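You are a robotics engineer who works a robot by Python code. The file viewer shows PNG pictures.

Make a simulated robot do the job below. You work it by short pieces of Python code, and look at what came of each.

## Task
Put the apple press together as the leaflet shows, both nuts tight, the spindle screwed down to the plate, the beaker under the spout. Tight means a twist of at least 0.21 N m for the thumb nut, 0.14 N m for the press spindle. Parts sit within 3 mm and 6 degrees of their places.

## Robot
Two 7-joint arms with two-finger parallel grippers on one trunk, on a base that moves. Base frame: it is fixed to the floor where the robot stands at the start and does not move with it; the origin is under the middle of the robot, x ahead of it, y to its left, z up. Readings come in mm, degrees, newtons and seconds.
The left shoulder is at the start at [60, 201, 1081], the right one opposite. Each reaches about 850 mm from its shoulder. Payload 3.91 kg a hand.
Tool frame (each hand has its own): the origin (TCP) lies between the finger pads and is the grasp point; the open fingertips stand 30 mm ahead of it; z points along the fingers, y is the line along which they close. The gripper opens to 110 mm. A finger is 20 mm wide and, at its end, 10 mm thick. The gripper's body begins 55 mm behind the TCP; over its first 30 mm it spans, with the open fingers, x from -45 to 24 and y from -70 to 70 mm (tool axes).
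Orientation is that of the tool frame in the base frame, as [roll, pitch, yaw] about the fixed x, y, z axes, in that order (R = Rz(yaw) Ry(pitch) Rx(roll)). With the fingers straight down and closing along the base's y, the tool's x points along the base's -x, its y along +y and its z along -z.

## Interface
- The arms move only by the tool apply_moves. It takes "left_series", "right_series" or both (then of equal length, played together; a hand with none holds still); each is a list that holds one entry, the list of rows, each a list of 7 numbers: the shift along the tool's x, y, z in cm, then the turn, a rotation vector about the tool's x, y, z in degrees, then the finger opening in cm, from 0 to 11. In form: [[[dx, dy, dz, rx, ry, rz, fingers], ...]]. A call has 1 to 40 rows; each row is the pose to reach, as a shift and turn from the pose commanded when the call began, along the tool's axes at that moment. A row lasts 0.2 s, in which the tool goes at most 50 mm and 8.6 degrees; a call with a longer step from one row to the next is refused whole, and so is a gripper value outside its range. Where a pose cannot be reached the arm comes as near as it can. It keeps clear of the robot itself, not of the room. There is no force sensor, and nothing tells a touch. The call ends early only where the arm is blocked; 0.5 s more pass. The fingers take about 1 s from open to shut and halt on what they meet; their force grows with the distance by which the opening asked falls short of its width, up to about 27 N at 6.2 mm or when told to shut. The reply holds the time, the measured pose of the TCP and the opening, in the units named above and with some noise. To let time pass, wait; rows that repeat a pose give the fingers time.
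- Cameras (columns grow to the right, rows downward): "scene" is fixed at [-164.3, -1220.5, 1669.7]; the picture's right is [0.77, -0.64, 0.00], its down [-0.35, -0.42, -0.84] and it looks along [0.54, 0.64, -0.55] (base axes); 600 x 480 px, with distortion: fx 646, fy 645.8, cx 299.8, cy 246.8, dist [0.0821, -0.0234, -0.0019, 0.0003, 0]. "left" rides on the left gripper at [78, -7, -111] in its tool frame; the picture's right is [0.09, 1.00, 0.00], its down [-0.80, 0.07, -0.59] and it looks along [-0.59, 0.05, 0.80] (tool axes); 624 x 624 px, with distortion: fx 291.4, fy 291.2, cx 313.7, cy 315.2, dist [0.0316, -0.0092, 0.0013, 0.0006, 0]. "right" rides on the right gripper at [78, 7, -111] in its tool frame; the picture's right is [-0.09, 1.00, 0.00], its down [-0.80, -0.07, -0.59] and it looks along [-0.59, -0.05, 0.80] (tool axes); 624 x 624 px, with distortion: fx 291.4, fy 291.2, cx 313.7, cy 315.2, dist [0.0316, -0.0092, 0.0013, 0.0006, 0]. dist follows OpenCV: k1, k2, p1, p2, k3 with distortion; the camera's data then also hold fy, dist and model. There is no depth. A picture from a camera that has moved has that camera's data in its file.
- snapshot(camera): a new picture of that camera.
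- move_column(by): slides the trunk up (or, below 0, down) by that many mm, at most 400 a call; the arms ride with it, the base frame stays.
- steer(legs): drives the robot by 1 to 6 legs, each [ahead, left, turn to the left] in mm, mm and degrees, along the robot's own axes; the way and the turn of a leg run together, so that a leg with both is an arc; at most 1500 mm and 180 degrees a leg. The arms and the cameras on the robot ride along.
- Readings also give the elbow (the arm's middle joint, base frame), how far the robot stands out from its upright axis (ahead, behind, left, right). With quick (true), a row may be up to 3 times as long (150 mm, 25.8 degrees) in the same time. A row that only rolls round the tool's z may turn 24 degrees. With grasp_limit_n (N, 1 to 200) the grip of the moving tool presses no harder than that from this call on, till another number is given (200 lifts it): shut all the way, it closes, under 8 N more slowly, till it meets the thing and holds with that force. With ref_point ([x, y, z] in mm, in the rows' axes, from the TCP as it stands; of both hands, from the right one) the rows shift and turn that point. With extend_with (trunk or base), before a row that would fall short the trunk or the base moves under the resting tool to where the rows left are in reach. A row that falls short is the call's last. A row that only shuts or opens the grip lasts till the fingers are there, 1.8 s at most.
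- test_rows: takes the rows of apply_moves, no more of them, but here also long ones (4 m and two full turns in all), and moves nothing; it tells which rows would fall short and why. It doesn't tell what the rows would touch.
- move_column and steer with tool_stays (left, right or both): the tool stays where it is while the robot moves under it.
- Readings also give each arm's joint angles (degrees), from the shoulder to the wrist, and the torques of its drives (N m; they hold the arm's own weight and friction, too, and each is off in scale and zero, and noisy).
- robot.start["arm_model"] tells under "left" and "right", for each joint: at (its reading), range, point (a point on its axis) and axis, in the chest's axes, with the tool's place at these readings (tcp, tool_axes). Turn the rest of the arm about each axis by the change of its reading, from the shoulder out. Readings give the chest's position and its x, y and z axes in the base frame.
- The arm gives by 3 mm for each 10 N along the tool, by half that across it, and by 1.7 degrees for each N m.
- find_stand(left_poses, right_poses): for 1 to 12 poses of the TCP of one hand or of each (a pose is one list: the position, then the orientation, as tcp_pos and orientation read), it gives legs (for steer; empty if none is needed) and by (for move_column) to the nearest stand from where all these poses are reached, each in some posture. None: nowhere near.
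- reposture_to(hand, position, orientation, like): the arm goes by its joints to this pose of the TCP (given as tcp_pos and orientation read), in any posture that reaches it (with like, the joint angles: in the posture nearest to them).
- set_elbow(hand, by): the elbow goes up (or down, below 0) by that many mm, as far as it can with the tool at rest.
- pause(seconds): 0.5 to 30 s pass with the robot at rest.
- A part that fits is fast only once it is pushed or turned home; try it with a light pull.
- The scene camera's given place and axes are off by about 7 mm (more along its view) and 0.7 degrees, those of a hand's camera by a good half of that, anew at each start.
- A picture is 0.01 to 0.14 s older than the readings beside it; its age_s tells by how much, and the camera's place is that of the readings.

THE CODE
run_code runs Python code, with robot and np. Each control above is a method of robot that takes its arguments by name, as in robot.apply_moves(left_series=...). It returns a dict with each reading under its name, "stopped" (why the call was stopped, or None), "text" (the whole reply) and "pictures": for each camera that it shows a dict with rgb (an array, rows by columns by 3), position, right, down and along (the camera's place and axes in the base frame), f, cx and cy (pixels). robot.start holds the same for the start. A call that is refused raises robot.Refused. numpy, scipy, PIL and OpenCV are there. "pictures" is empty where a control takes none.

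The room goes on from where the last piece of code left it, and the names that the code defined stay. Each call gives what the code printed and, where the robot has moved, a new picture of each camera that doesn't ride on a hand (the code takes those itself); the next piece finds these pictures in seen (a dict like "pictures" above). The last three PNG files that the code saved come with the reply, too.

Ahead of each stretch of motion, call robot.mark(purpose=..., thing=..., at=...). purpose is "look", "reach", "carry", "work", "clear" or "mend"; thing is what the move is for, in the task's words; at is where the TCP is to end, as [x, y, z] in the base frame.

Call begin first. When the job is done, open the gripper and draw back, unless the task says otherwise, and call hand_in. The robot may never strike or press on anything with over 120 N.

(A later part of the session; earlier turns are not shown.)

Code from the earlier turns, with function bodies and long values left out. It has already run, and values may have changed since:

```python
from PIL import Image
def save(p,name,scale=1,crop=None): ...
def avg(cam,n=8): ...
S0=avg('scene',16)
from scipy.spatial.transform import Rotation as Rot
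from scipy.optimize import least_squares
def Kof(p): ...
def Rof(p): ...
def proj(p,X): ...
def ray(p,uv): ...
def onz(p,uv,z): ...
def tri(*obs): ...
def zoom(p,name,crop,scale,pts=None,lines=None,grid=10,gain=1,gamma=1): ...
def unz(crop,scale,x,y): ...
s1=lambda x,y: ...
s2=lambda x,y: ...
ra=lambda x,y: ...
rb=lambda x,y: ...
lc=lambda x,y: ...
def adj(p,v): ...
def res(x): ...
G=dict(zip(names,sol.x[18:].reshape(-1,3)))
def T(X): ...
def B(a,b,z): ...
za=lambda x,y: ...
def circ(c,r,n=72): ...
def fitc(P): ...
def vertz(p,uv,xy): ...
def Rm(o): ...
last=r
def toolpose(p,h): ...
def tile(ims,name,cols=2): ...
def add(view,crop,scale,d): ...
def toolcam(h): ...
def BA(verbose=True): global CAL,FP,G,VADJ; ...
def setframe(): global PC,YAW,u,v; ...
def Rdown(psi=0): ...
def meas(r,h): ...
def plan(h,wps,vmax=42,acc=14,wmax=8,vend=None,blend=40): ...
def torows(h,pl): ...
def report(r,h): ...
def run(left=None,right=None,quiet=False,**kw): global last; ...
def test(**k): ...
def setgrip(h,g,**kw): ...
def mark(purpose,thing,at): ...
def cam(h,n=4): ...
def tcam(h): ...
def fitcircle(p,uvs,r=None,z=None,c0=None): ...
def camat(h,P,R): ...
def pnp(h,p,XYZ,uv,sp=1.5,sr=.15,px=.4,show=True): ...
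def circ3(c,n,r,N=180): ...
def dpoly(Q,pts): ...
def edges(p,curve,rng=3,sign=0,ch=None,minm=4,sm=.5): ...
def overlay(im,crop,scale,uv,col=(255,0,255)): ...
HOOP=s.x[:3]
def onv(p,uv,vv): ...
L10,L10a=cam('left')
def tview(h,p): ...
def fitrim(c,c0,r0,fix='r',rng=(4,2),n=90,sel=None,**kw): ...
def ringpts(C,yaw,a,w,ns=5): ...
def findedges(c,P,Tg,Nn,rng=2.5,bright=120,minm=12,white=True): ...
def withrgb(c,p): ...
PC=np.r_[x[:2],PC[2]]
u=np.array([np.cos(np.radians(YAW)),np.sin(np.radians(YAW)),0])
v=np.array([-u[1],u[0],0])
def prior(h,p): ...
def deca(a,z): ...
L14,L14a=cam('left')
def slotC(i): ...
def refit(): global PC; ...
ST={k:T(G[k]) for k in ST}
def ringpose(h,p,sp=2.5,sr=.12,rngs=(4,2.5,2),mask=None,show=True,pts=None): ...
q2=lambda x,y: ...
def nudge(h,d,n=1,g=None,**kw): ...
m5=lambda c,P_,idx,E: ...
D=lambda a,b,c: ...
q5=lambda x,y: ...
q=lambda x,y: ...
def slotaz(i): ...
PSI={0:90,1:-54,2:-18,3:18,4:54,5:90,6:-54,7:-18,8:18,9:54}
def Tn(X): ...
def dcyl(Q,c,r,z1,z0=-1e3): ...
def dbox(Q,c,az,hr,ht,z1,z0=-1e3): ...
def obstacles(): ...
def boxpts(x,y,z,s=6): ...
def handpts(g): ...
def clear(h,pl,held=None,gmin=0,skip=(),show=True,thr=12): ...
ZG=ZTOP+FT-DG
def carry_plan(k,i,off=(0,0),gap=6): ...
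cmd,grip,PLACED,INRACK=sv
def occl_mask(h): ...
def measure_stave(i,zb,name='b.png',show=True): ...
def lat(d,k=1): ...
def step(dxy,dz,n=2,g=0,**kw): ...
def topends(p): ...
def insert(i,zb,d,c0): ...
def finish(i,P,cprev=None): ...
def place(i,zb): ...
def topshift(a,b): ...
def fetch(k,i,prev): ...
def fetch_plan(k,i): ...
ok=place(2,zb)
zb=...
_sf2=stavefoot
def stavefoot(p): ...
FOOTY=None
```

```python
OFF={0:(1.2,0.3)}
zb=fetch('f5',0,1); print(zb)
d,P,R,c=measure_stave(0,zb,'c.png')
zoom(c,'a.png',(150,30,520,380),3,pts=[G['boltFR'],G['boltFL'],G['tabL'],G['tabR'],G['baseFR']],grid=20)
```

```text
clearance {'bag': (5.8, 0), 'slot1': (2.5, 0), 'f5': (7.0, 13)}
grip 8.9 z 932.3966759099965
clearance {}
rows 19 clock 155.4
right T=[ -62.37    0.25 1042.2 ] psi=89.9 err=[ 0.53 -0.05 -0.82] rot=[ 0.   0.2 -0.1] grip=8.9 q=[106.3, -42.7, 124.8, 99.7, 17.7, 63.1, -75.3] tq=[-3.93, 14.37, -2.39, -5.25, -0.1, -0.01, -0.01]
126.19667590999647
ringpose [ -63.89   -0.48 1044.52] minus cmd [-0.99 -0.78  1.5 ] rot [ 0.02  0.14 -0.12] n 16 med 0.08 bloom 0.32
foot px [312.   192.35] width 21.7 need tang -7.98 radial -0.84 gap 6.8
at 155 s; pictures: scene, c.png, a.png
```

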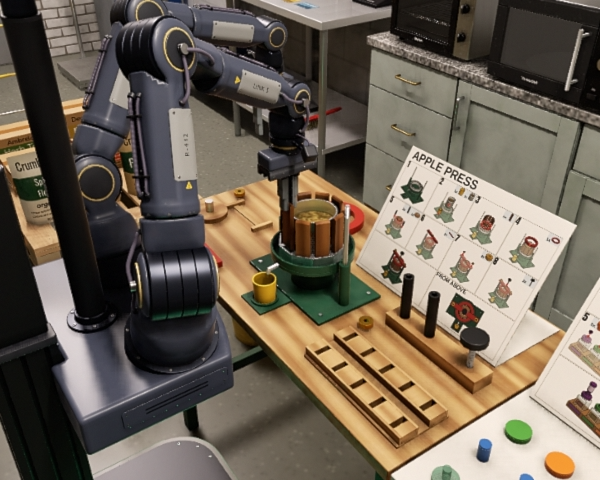

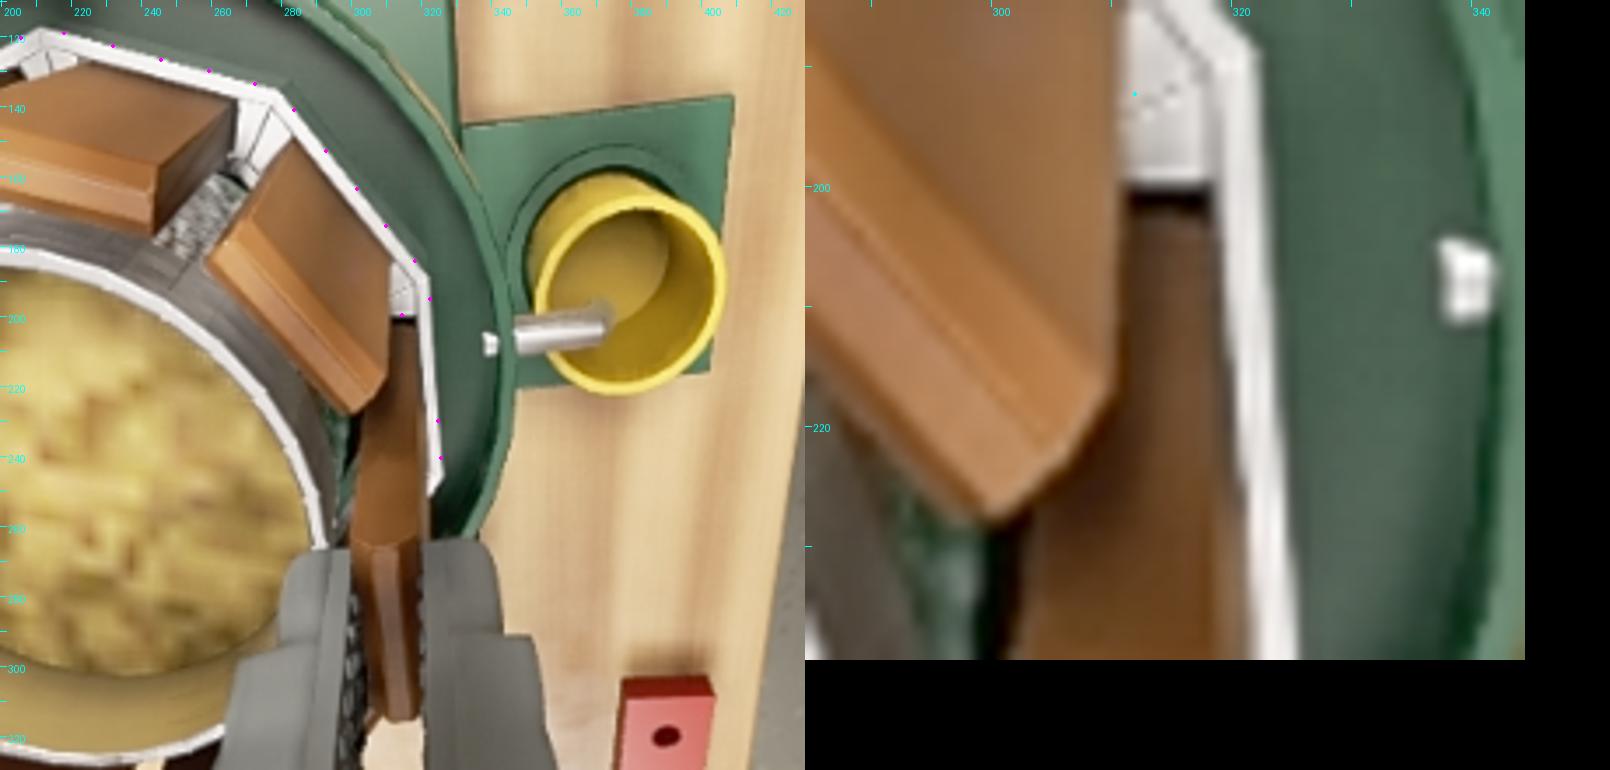

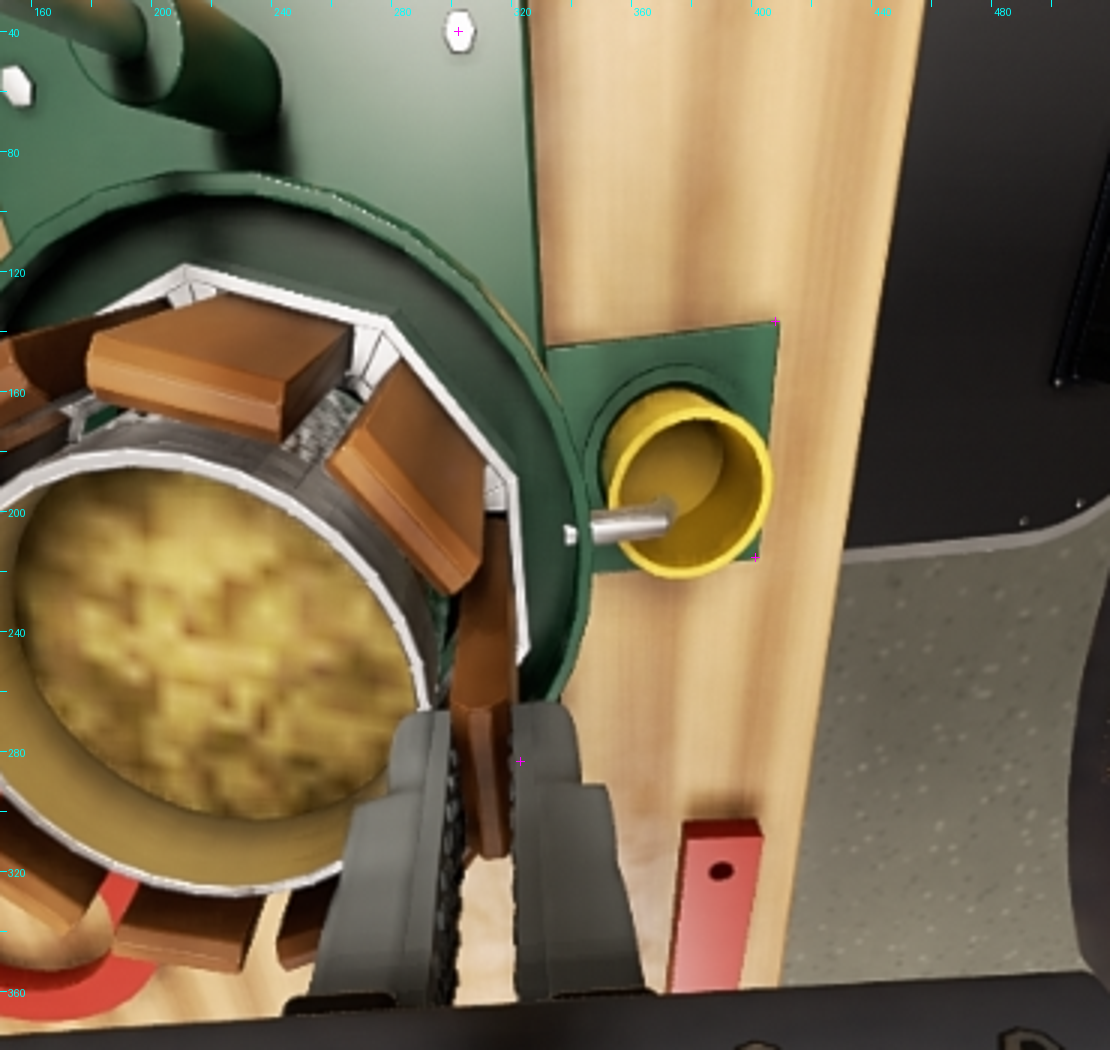

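```python
FOOTY=202.1
print(place(0,zb)); FOOTY=None
R9,R9a=cam('right'); P,R,c9r,E=ringpose('right',R9,rngs=(4,3,2),mask=occl_mask('right'))
def stavetop(i,dr=0,z=995.5):
    er=np.cos(slotaz(i))*u+np.sin(slotaz(i))*v; et=np.cross([0,0,1],er); cs=slotC(i)*[1,1,0]+[0,0,z]+dr*er; return [cs+15.5*et,cs-15.5*et]
zoom(c9r,'b.png',(80,100,380,380),4,lines=[stavetop(i) for i in range(10)],gamma=.8)
```

```text
ringpose [ -63.85   -0.46 1044.18] minus cmd [-0.95 -0.76  1.16] rot [ 0.02  0.14 -0.12] n 16 med 0.06 bloom 0.32
foot px [312.  202.1] width 0 need tang -0.75 radial -0.11 gap 6.5
ringpose [ -63.67   -0.5  1031.91] minus cmd [-0.86 -1.4   0.85] rot [ 0.    0.18 -0.12] n 16 med 0.05 bloom 0.15
depth 5.8 tq [-3.63, 14.23, -2.02, -5.7, 0.01, 0.02, 0.01]
shift (0, np.float64(0.98))
final cmd offset [1.29 0.9 ]
ringpose [ -64.91   -0.65 1017.45] minus cmd [-2.1  -1.55  0.41] rot [-0.09  0.13 -0.11] n 14 med 0.07 bloom 0.1
True
ringpose [ -64.9    -0.64 1017.35] minus cmd [-2.09 -1.53  0.3 ] rot [-0.08  0.13 -0.11] n 14 med 0.06 bloom 0.1
at 159 s; pictures: scene, c.png, a.png, b.png
```

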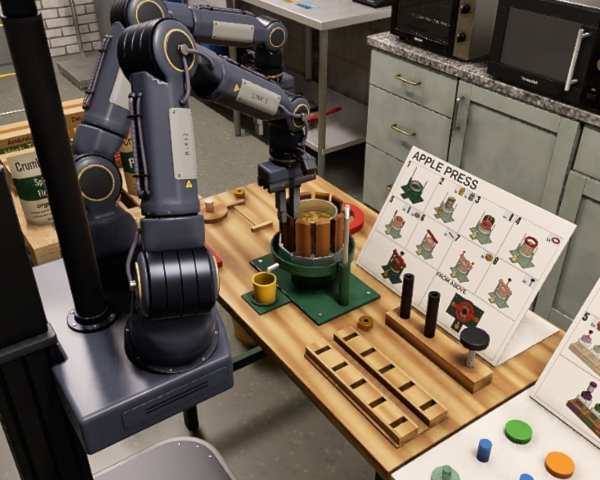

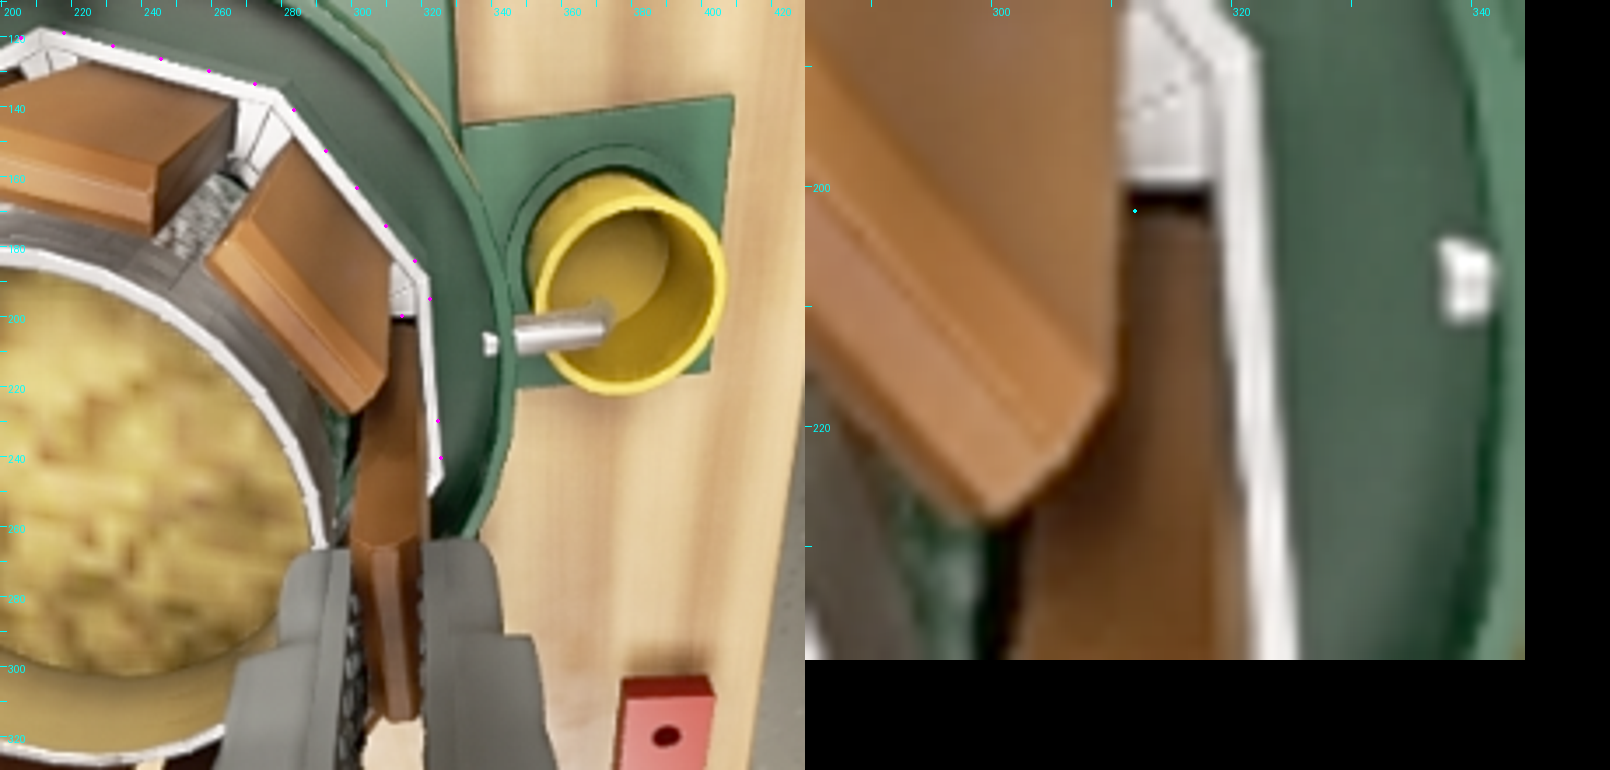

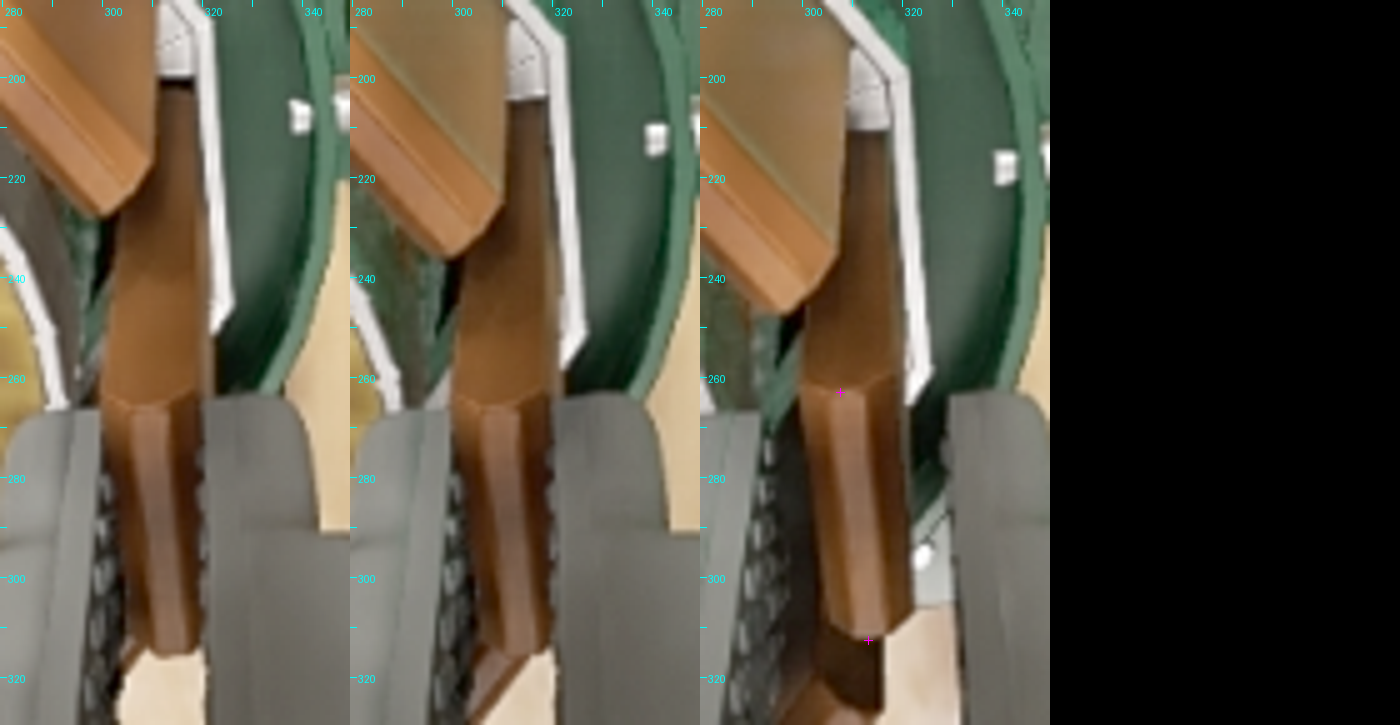

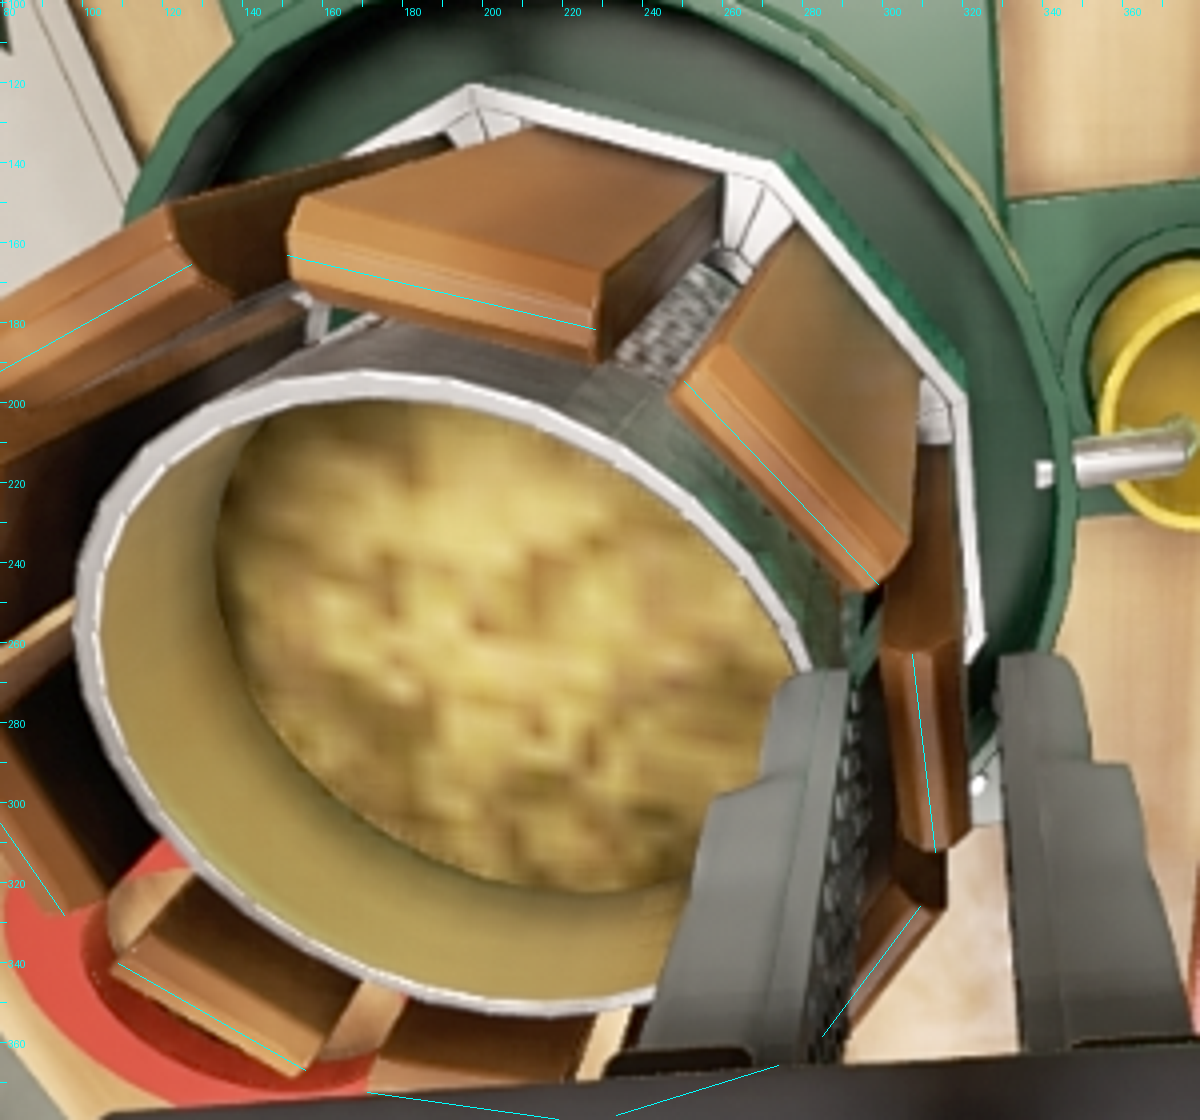

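```python
c14=withrgb(VADJ['L14'],L14); c10=withrgb(VADJ['L10'],L10); Sa=VADJ['S']
RED=(1,-1,0)
def hoopfit(views,x0,sign=None):
    x=np.array(x0,float)
    for g in (3,1.5):
        Es=[(c,edges(c,circ(x[:3],x[3+j],72),g,ch=RED,minm=8),j) for c in views for j in (0,1)]
        s=least_squares(lambda y:np.concatenate([dpoly(proj(c,circ(y[:3],y[3+j],144)),e) for c,e,j in Es]),x,loss='cauchy',f_scale=.3); x=s.x
    return x,np.median(np.abs(s.fun))
x,m=hoopfit([c14,c10,withrgb(Sa,S0)],np.r_[HOOP,77,52.6]); print(T(x[:3]),x[3:],m); HOOP=x[:3]
hp=T(HOOP)
pl=plan('left',[dict(p=B(hp[0]-64.8,hp[1]+25,935),g=44,b=60),dict(p=B(hp[0]-64.8,hp[1],875),v=30)],vmax=44)
t=T(cmd['right'][0]); s1_=T(G['sl1'])
pr=plan('right',[dict(p=B(t[0],t[1],1050),b=14,g=20,v=30),dict(p=B(-62,-130,1075),R=Rdown(50),b=60,g=30),dict(p=B(s1_[0],s1_[1],1040),R=Rdown(0),g=44,b=35),dict(p=B(s1_[0],s1_[1],985))],vmax=46,wmax=8.3)
print(len(pl),len(pr)); clear('left',pl,thr=40); clear('right',pr,thr=25)
t=test(left=pl); t=test(right=pr)
```

```text
[199.41 178.62 820.17] [77.49 53.3 ] 0.2501551501409005
9 16
clearance {}
clearance {'postR': (22.9, 6), 'bag': (4.5, 0), 'slot9': (11.8, 0), 'slot1': (13.5, 0), 'slot0': (2.8, 0)}
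every row is in reach
right hand would fall short: row 13, 14, 15, 16 (row 13: joint 1 at its end (1 is at the shoulder); short by 19.0 mm and 6.0 degrees; another posture of the arm reaches the last pose; with extend_with the robot looks for a place from which the rows are in reach)
at 159 s; pictures: scene
```

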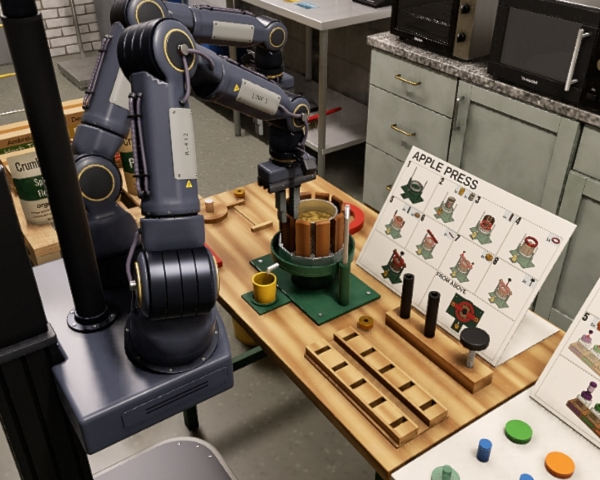

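```python
AM=robot.start['arm_model']
def fk(h,q,r=None):
    r=r or last; m=AM[h]; M=np.eye(4); pts=[]
    for a,at,p,ax in zip(q,m['at'],m['point'],m['axis']):
        pts.append((M@np.r_[p,1])[:3]); ax=np.array(ax)/np.linalg.norm(ax); Rj=Rot.from_rotvec(np.radians(a-at)*ax).as_matrix(); J=np.eye(4); J[:3,:3]=Rj; J[:3,3]=np.array(p)-Rj@p; M=M@J
    Cc=np.array(r['chest axes']).T; c0=np.array(r['chest position'])
    return c0+Cc@(M@np.r_[m['tcp'],1])[:3],Cc@M[:3,:3]@np.array(m['tool_axes']).T,np.array([c0+Cc@p for p in pts])
def ik(h,P,R,q0,w=.02):
    rg=np.array(AM[h]['range'])
    def f(q): p,r_,_=fk(h,q); return np.r_[p-P,np.degrees(Rot.from_matrix(r_@R.T).as_rotvec())*3,w*(q-q0)]
    s=least_squares(f,np.clip(q0,rg[:,0]+.1,rg[:,1]-.1),bounds=(rg[:,0],rg[:,1])); return s.x,np.abs(s.fun[:6]).max()
q=np.array(last['right_joint angles']); print(q,T(fk('right',q)[0]),T(last['right_tcp_pos']))
qa,e=ik('right',B(-66,-60,1130),Rdown(70),q); print(qa,e)
qb,e=ik('right',B(60,-240,1130),Rdown(0),np.array([15,25,15,90,-25,75,15.])); print(qb,e)
for f in np.linspace(0,1,11):
    P,R,J=fk('right',qa+(qb-qa)*f); print(T(P),round(np.degrees(np.arccos(-R[2,2]))),T(J[3]))
```

```text
[107.1 -45.5 125.1 102.1  20.7  59.  -77.6] [ -64.06    0.37 1017.76] [ -62.58    0.33 1016.7 ]
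[ 98.62 -35.66 108.39  95.75  14.49  76.64 -62.04] 0.0025728901164256968
[  6.19  27.34  17.98  72.53 -27.88  85.61  13.06] 0.004370731386432518
code64:17: RuntimeWarning: invalid value encountered in arccos
  P,R,J=fk('right',qa+(qb-qa)*f); print(T(P),round(np.degrees(np.arccos(-R[2,2]))),T(J[3]))
Traceback (most recent call last):
  File "code64", line 17, in <module>
    P,R,J=fk('right',qa+(qb-qa)*f); print(T(P),round(np.degrees(np.arccos(-R[2,2]))),T(J[3]))
                                               ~~~~~^^^^^^^^^^^^^^^^^^^^^^^^^^^^^^^^
ValueError: cannot convert float NaN to integer
at 159 s; pictures: none, as the robot has not moved
```

```python
for f in np.linspace(0,1,11):
    P,R,J=fk('right',qa+(qb-qa)*f); print(T(P),round(np.degrees(np.arccos(np.clip(-R[2,2],-1,1)))),T(J[3]))
# other options in the present posture
for psi in (0,45,90,135):
    pr=plan('right',[dict(p=B(*T(cmd['right'][0])[:2],1050),b=14,g=20,v=30),dict(p=B(-62,-130,1075),R=Rdown((90+psi)/2),b=60,g=30),dict(p=B(s1_[0],s1_[1],1040),R=Rdown(psi),g=44,b=35),dict(p=B(s1_[0],s1_[1],940))],vmax=46,wmax=8.3)
    print(psi); t=test(right=pr)
print(ik('right',B(60,-310,940),Rdown(45),q)); print(ik('right',B(61,-415,915),Rdown(45),q))
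```

```text
[ -66.  -60. 1130.] 0 [-366.62 -102.   1407.08]
[ -64.23  -80.25 1187.11] 8 [-398.14 -136.   1415.93]
[ -64.84 -107.83 1232.38] 14 [-419.23 -174.64 1419.32]
[ -63.5  -140.41 1262.8 ] 19 [-428.68 -214.93 1418.13]
[ -57.1  -174.21 1277.1 ] 21 [-426.14 -253.73 1413.34]
[ -44.38 -205.02 1275.72] 22 [-412.15 -287.92 1405.97]
[ -25.94 -229.21 1260.53] 21 [-388.14 -314.64 1396.99]
[  -3.84 -244.52 1234.49] 18 [-356.29 -331.55 1387.25]
[  19.26 -250.5  1201.31] 14 [-319.35 -336.93 1377.4 ]
[  40.99 -248.28 1165.07] 8 [-280.5  -329.86 1367.88]
[  60. -240. 1130.] 0 [-243.05 -310.25 1358.86]
0
right hand would fall short: row 13, 14, 15, 16, 17 (row 13: joint 1 at its end (1 is at the shoulder); short by 23.0 mm and 7.0 degrees; another posture of the arm reaches the last pose; with extend_with the robot looks for a place from which the rows are in reach)
45
right hand would fall short: row 8, 9, 10, 11, 12 (row 8: joint 1 at its end (1 is at the shoulder); short by 6.0 mm and 1.0 degrees; another posture of the arm reaches the last pose; with extend_with the robot looks for a place from which the rows are in reach)
90
right hand would fall short: row 8, 9, 10, 11, 12 (row 8: joint 1 at its end (1 is at the shoulder); short by 6.0 mm and 0.0 degrees; another posture of the arm reaches the last pose; with extend_with the robot looks for a place from which the rows are in reach)
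135
right hand would fall short: row 8, 9, 10, 11, 12 (row 8: joint 1 at its end (1 is at the shoulder); short by 6.0 mm and 1.0 degrees; another posture of the arm reaches the last pose; with extend_with the robot looks for a place from which the rows are in reach)
(array([129.  , -72.1 ,  90.02, 105.54,  60.31,  51.86, -96.38]), np.float64(44.38877744117722))
(array([ 129.  ,  -69.05,   90.01,  113.07,   59.97,   36.58, -102.92]), np.float64(96.75700812273612))
at 159 s; pictures: scene
```

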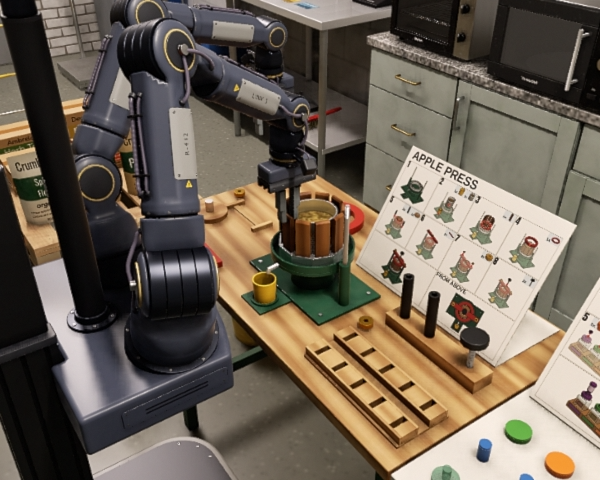

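```python
t=T(cmd['right'][0])
pr=plan('right',[dict(p=B(t[0],t[1],1050),b=14,g=20,v=30),dict(p=B(-64,-20,1110),g=44)],vmax=40)
mark("reach","hoop",B(hp[0]-64.8,hp[1],833))
r=run(left=pl,right=pr)
def orient(R): return [float(a) for a in Rot.from_matrix(R).as_euler('xyz',degrees=True)]
Pt=B(s1_[0],s1_[1],1095); qb,e=ik('right',Pt,Rdown(0),np.array([10,25,18,85,-28,78,15.]))
mark("reach","sleeve",Pt)
r=robot.reposture_to(hand='right',position=[float(a) for a in Pt],orientation=orient(Rdown(0)),like=[float(a) for a in qb]); last=r; print(r['stopped'])
cmd['right']=[Pt,Rdown(0)]; report(r,'right')
L15,L15a=cam('left'); R10,R10a=cam('right')
zoom(L15a,'a.png',(0,0,624,400),2.2,grid=20,lines=[circ(HOOP,77.5),circ(HOOP,53.3)],pts=[G['boltBL']])
zoom(R10a,'b.png',(0,0,624,400),2.2,grid=20,pts=[G[k] for k in ('sl1','sl2','sp','nutR','boltFR','boltBR','topR')])
```

```text
rows 9 clock 161.0
left T=[135.73 179.05 875.1 ] psi=-89.7 err=[1.12 0.42 0.1 ] rot=[-0.3 -0.   0.3] grip=43.6 q=[-5.7, 57.4, -4.9, 70.8, -19.4, 54.5, -74.8] tq=[-6.95, -17.85, 1.76, -3.55, 0.2, -0.08, 0.01]
right T=[ -63.46  -20.6  1109.3 ] psi=89.9 err=[ 0.54 -0.6  -0.7 ] rot=[-0.1  0.1 -0.1] grip=44.4 q=[101.5, -37.3, 117.8, 94.8, 14.2, 73.7, -75.3] tq=[-3.44, 10.84, -1.92, -5.83, -0.01, 0.04, -0.01]
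None
right T=[  59.56 -239.95 1095.2 ] psi=0.1 err=[-0.42  0.    0.2 ] rot=[-0.   0.1  0.1] grip=44.4 q=[7.9, 28.0, 18.5, 77.5, -28.9, 80.3, 14.4] tq=[-6.13, -20.0, 3.23, -5.24, 0.01, -0.07, 0.05]
at 165 s; pictures: scene, a.png, b.png
```

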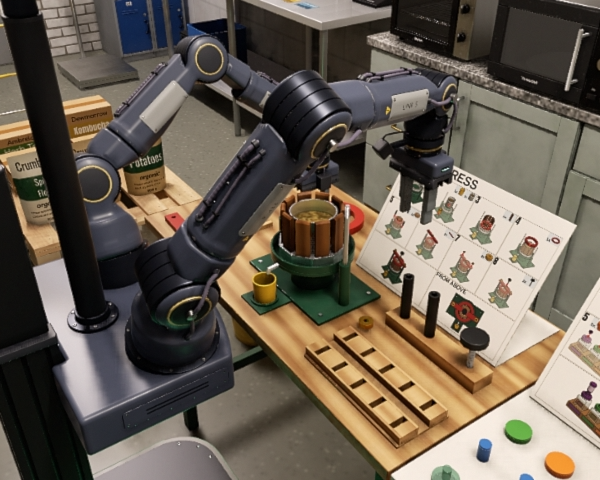

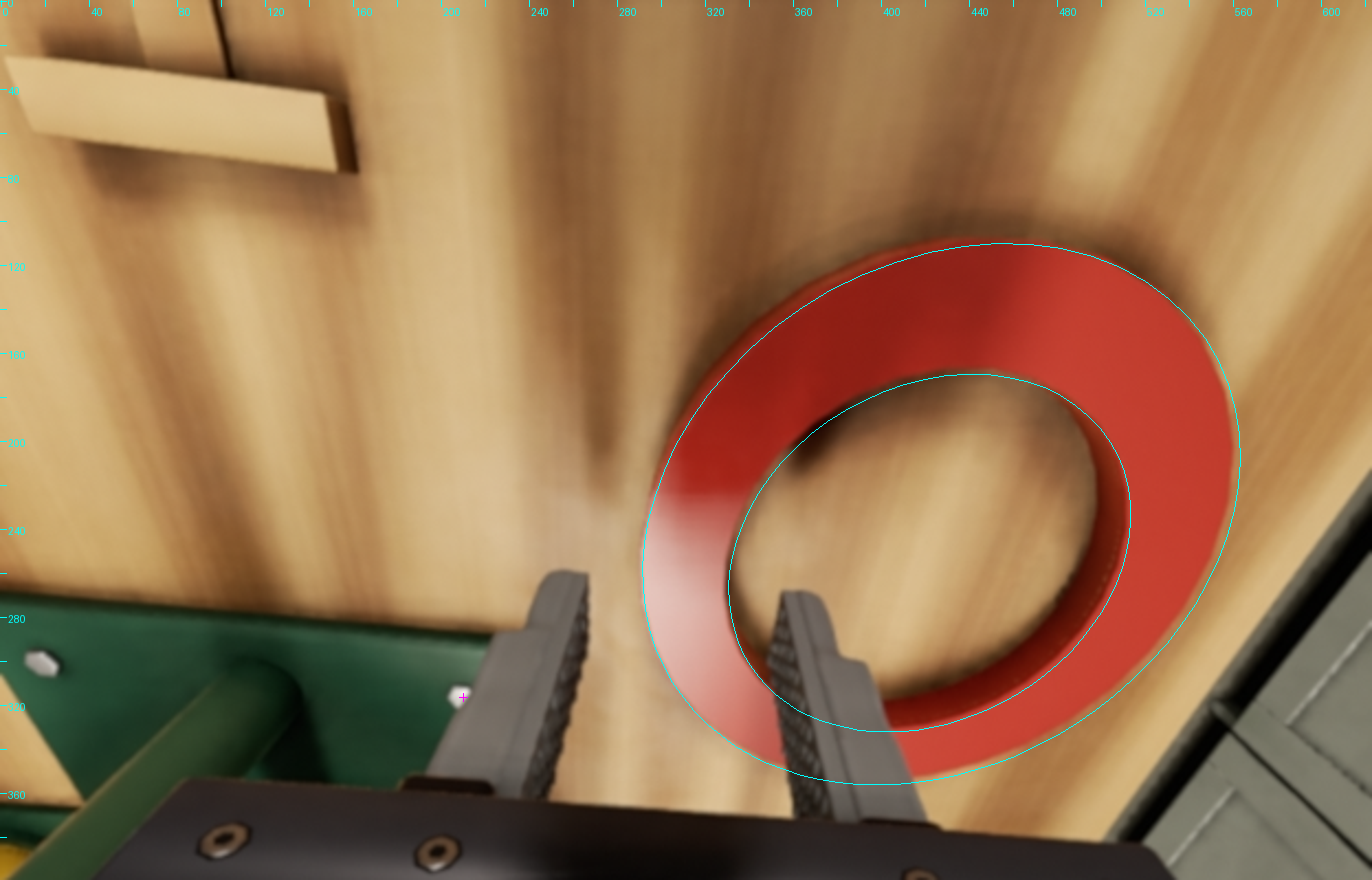

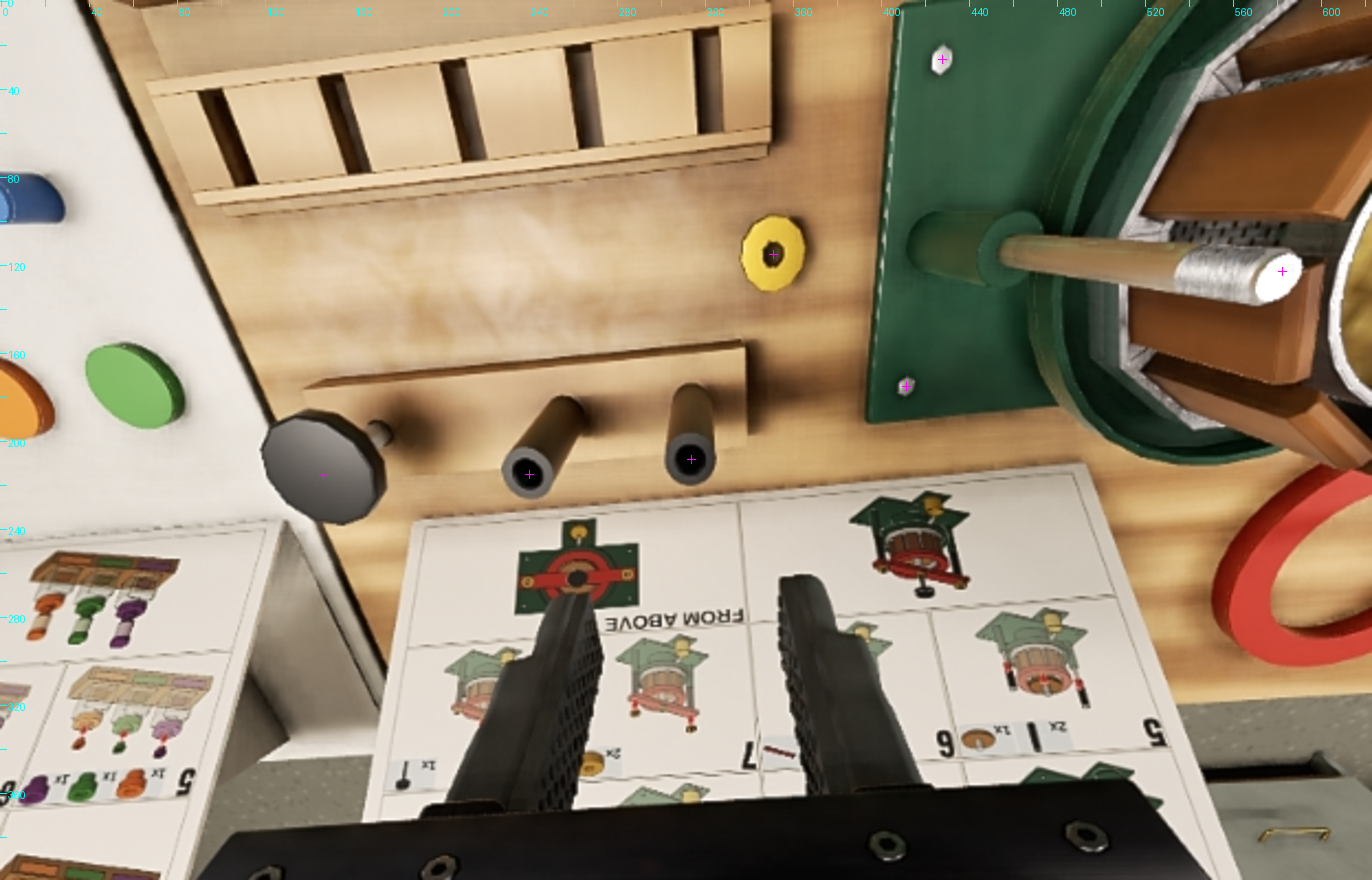

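```python
zoom(R10,None,(170,205,550,380),4,grid=0).rotate(180).save('a.png')
c=tview('left',L15); P,R=prior('left',L15); h0=R.T@(HOOP-P); print(h0)
def hoopin(c,x0,tilt=False,rngs=(4,2,1.5),rad=(77.3,53.2),mask=None):
    x=np.r_[x0,0,0][:5].astype(float)
    mk=lambda y,j,n:circ3(y[:3],[y[3],y[4],1],rad[j],n)
    for g in rngs:
        Es=[edges(c,mk(x,j,90),g,ch=RED,minm=8) for j in (0,1)]
        if mask is not None: Es=[e[mask(e,j)] for j,e in enumerate(Es)]
        s=least_squares(lambda y:np.concatenate([dpoly(proj(c,mk(y,j,180)),Es[j]) for j in(0,1)]+[y[3:]*(10 if tilt else 1e4)]),x,loss='cauchy',f_scale=.4); x=s.x
    return x,np.concatenate(Es),np.median(np.abs(s.fun))
x,E,m=hoopin(c,h0,mask=lambda e,j:(e[:,1]<350)&~((e[:,0]>345)&(e[:,0]<420)&(e[:,1]>262))&~((j==0)&(e[:,0]<500)&(e[:,1]<215))); print(x,m,T(P+R@x[:3]))
crop=(280,90,580,370); overlay(zoom(c,None,crop,4,gamma=.7,lines=[circ(x[:3],77.3),circ(x[:3],53.2),circ(x[:3]+[0,0,18],53.2),circ(x[:3]+[0,0,18],77.3)]),crop,4,E).save('b.png'); hx=x
```

```text
[ 0.54 64.9  55.3 ]
[ 2.53 65.01 57.25  0.   -0.  ] 0.20226694918823487 [199.51 180.61 818.21]
at 165 s; pictures: a.png, b.png
```

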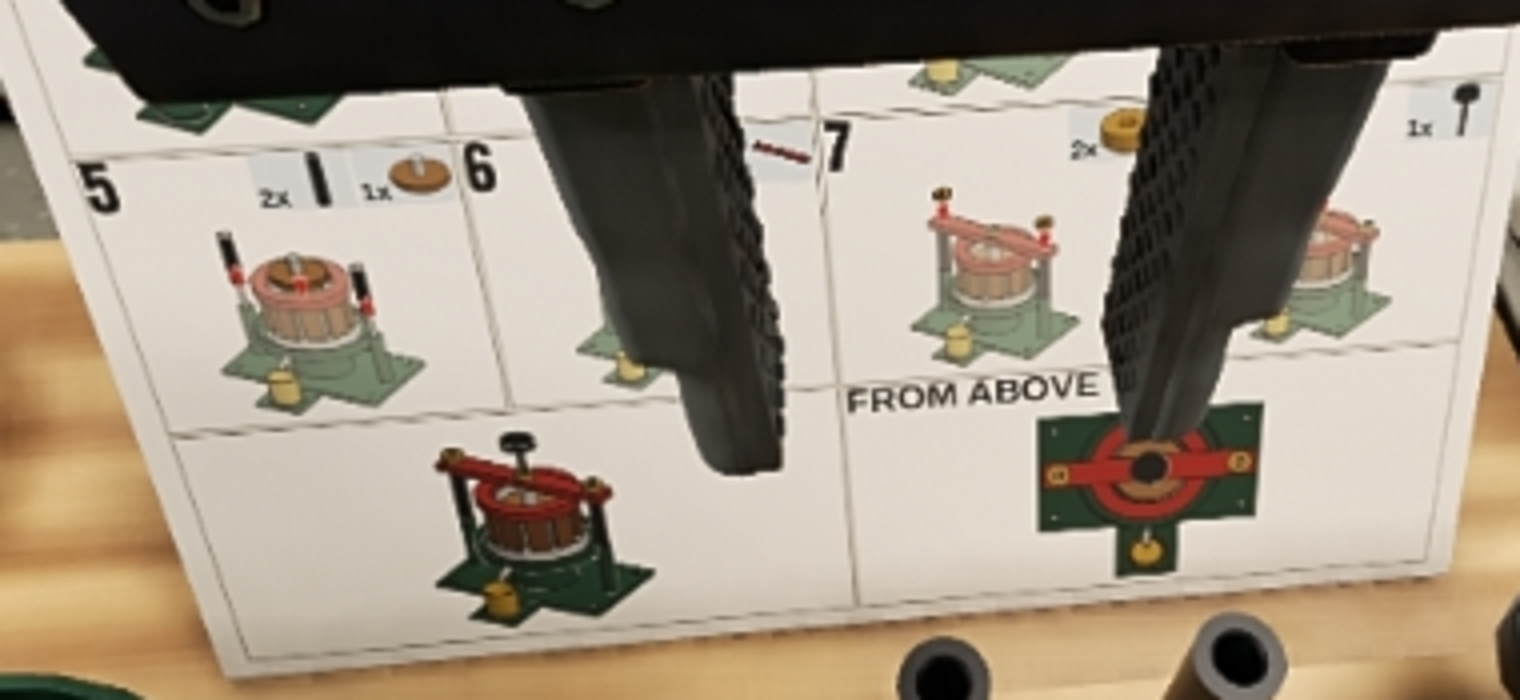

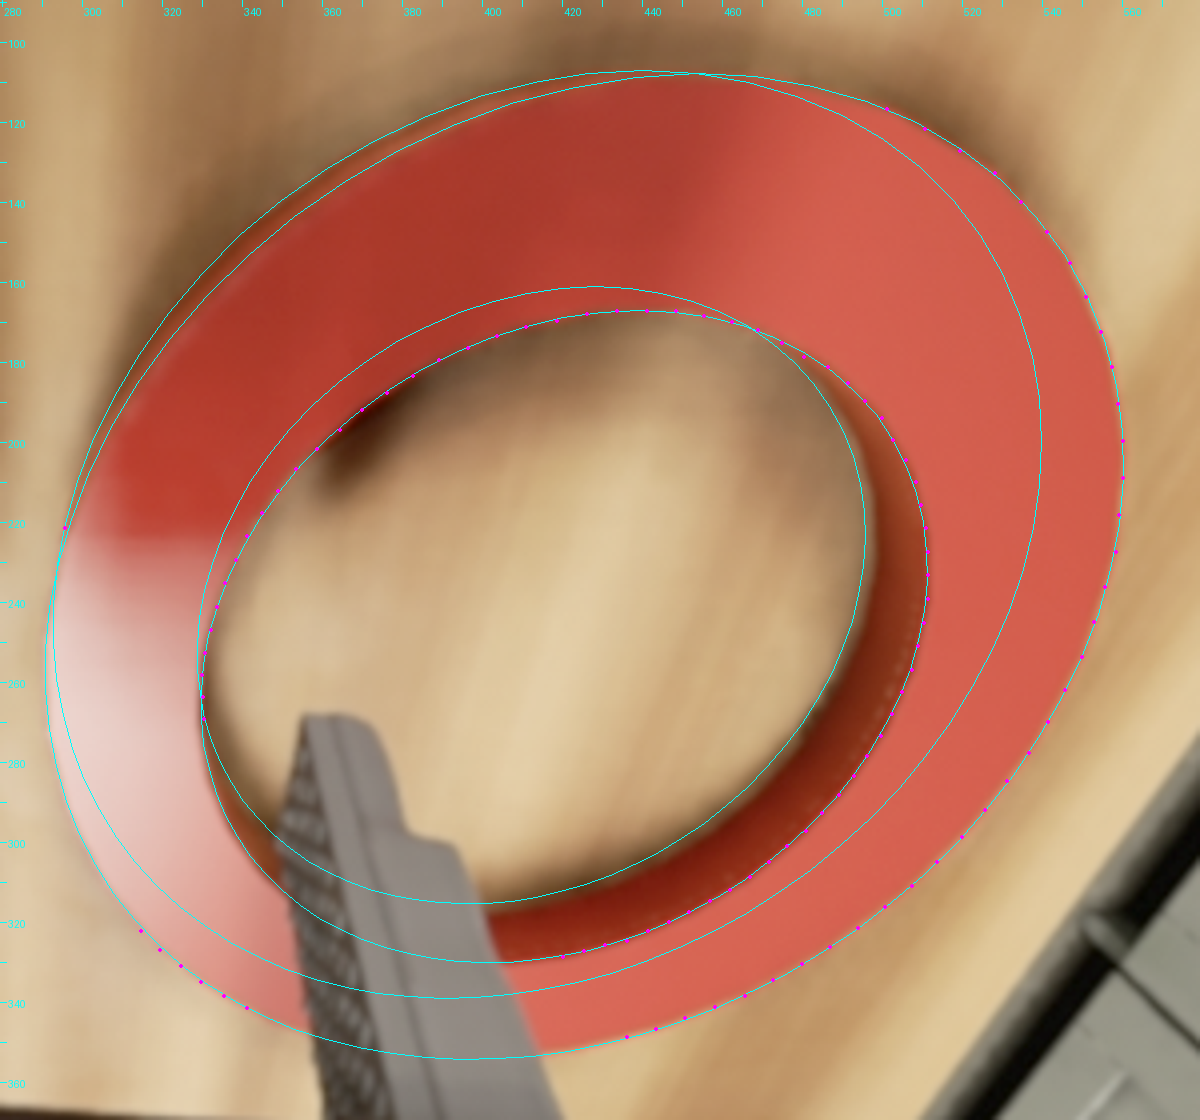

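```python
t=T(cmd['left'][0])
r=run(left=plan('left',[dict(p=B(t[0]+.2,t[1]+2,835.0),g=38)],vmax=20))
r=setgrip('left',0)
msk=lambda e,j:(e[:,1]<350)&~((e[:,0]>260)&(e[:,0]<400)&(e[:,1]>255))&~((j==0)&(e[:,0]<480)&(e[:,1]<215))&(e[:,0]<620)
La_,_=cam('left',2); x1,E,m=hoopin(tview('left',La_),[0,65,17],tilt=True,rngs=(6,3,1.5),mask=msk); print(x1,m)
mark("carry","hoop",B(-65,0,1017))
r=run(left=plan('left',[dict(p=B(t[0]+.2,t[1]+2,852.0))],vmax=7))
Lb_,_=cam('left',2); x2,E,m=hoopin(tview('left',Lb_),x1,tilt=True,rngs=(8,4,1.5),mask=msk); print(x2,np.degrees(x2[3:]),m)
crop=(240,80,624,380); tile([zoom(La_,None,crop,2),overlay(zoom(Lb_,None,crop,2),crop,2,E)],'a.png')
```

```text
rows 3 clock 166.3
left T=[134.7  179.23 835.4 ] psi=-89.9 err=[-0.11 -1.39  0.4 ] rot=[ 0.3 -0.1  0.1] grip=37.6 q=[-4.5, 61.5, -5.5, 70.7, -20.2, 50.1, -74.3] tq=[-6.74, -18.11, 1.6, -4.0, 0.08, 0.03, 0.03]
rows 1 clock 167.3
left T=[134.98 179.47 835.8 ] psi=-89.9 err=[ 0.16 -1.16  0.8 ] rot=[ 0.3 -0.1  0.1] grip=24.2 q=[-4.5, 61.5, -5.5, 70.6, -20.2, 50.2, -74.3] tq=[-6.7, -18.43, 1.48, -4.11, 0.12, 0.1, 0.03]
[-0.05 65.53 17.17 -0.01 -0.  ] 0.19920989074906587
rows 3 clock 168.4
left T=[135.81 179.26 852.8 ] psi=-89.8 err=[ 0.99 -1.37  0.8 ] rot=[0.2 0.2 0.2] grip=24.2 q=[-5.0, 59.7, -5.2, 70.5, -20.0, 52.5, -74.5] tq=[-6.76, -19.11, 1.96, -4.65, 0.17, -0.06, 0.09]
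[-0.1  66.14 18.11 -0.01  0.  ] [-0.75  0.18] 0.2817322254610777
at 168 s; pictures: scene, a.png
```

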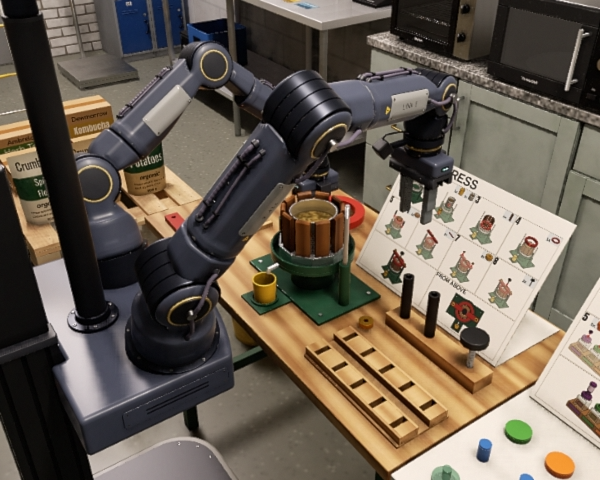

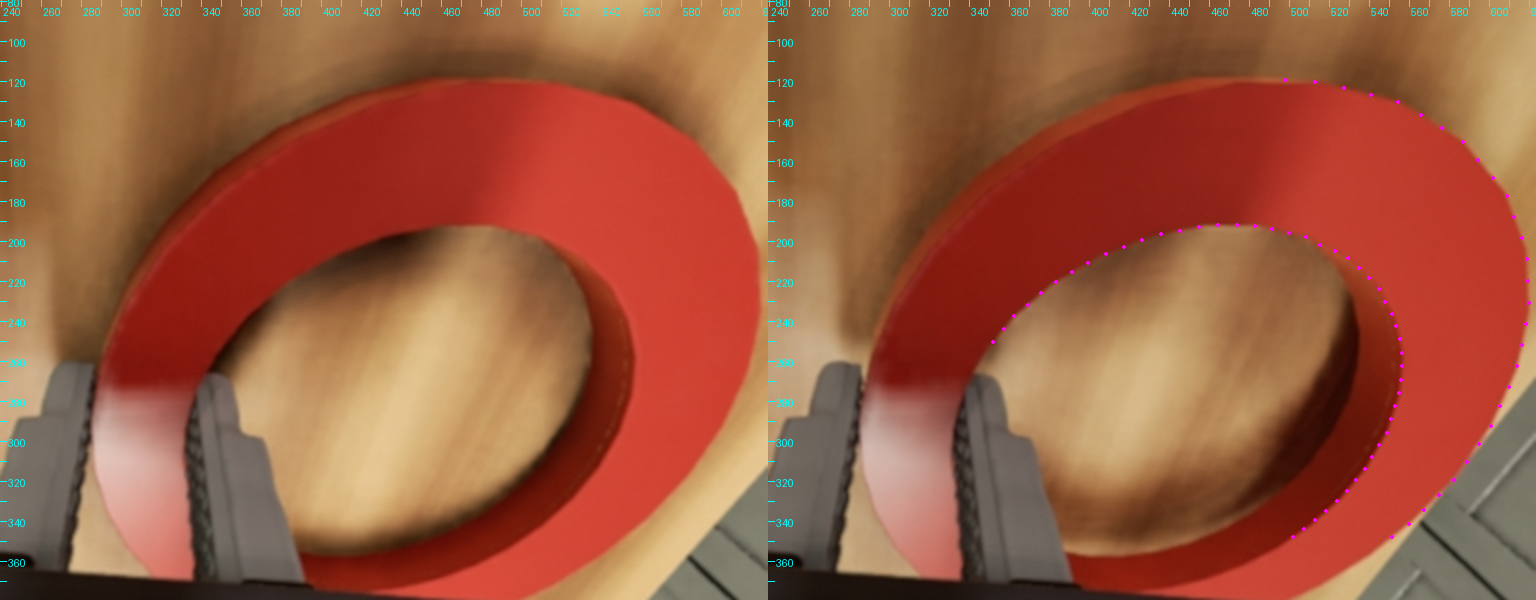

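```python
HH=np.concatenate([circ([0,65.5,z_],r_,48) for z_ in(17.5,33) for r_ in (53,65,77.5)])
pl=plan('left',[dict(p=B(128,176,985),b=60),dict(p=B(68,85,1052),b=50),dict(p=B(25,18,1054),b=35),dict(p=B(-65.5,0.5,1048),b=8),dict(p=B(-65.5,0.5,1036),v=8)],vmax=34,acc=8)
print(len(pl)); m=clear('left',pl,HH,24,thr=30); t=test(left=pl)
if m>5 and 'every row' in t['text']:
    r=run(left=pl)
    L16,L16a=cam('left'); x3,E,m=hoopin(tview('left',L16),x2,tilt=True,rngs=(4,2,1.5),mask=msk); print(x3,np.degrees(x3[3:]),m)
    zoom(L16a,'a.png',(130,0,624,400),2.8,grid=20,lines=[stavetop(i) for i in range(10)]+[deca(73,PC[2])],pts=[G[k] for k in ('boltFL','boltBL','topL','tabL','tabR')])
```

```text
17
clearance {'bag': (15.5, 16), 'slot5': (7.0, 16), 'slot6': (7.0, 16), 'slot7': (7.0, 16), 'slot8': (7.0, 16), 'slot9': (7.0, 16), 'slot4': (7.0, 16), 'slot3': (7.0, 16), 'slot2': (7.0, 16), 'slot1': (7.0, 16), 'slot0': (7.0, 16)}
every row is in reach
rows 17 clock 172.3
left T=[ -66.31   -1.4  1036.  ] psi=-89.8 err=[-0.81 -1.9   0.  ] rot=[0.3 0.2 0.2] grip=24.2 q=[-38.5, 32.3, -1.6, 99.0, -17.2, 62.4, -42.5] tq=[-4.03, -12.74, 1.69, -5.24, 0.12, -0.11, 0.0]
[-0.16 65.85 18.1  -0.01  0.01] [-0.52  0.41] 0.2706573008047233
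at 172 s; pictures: scene, a.png
```

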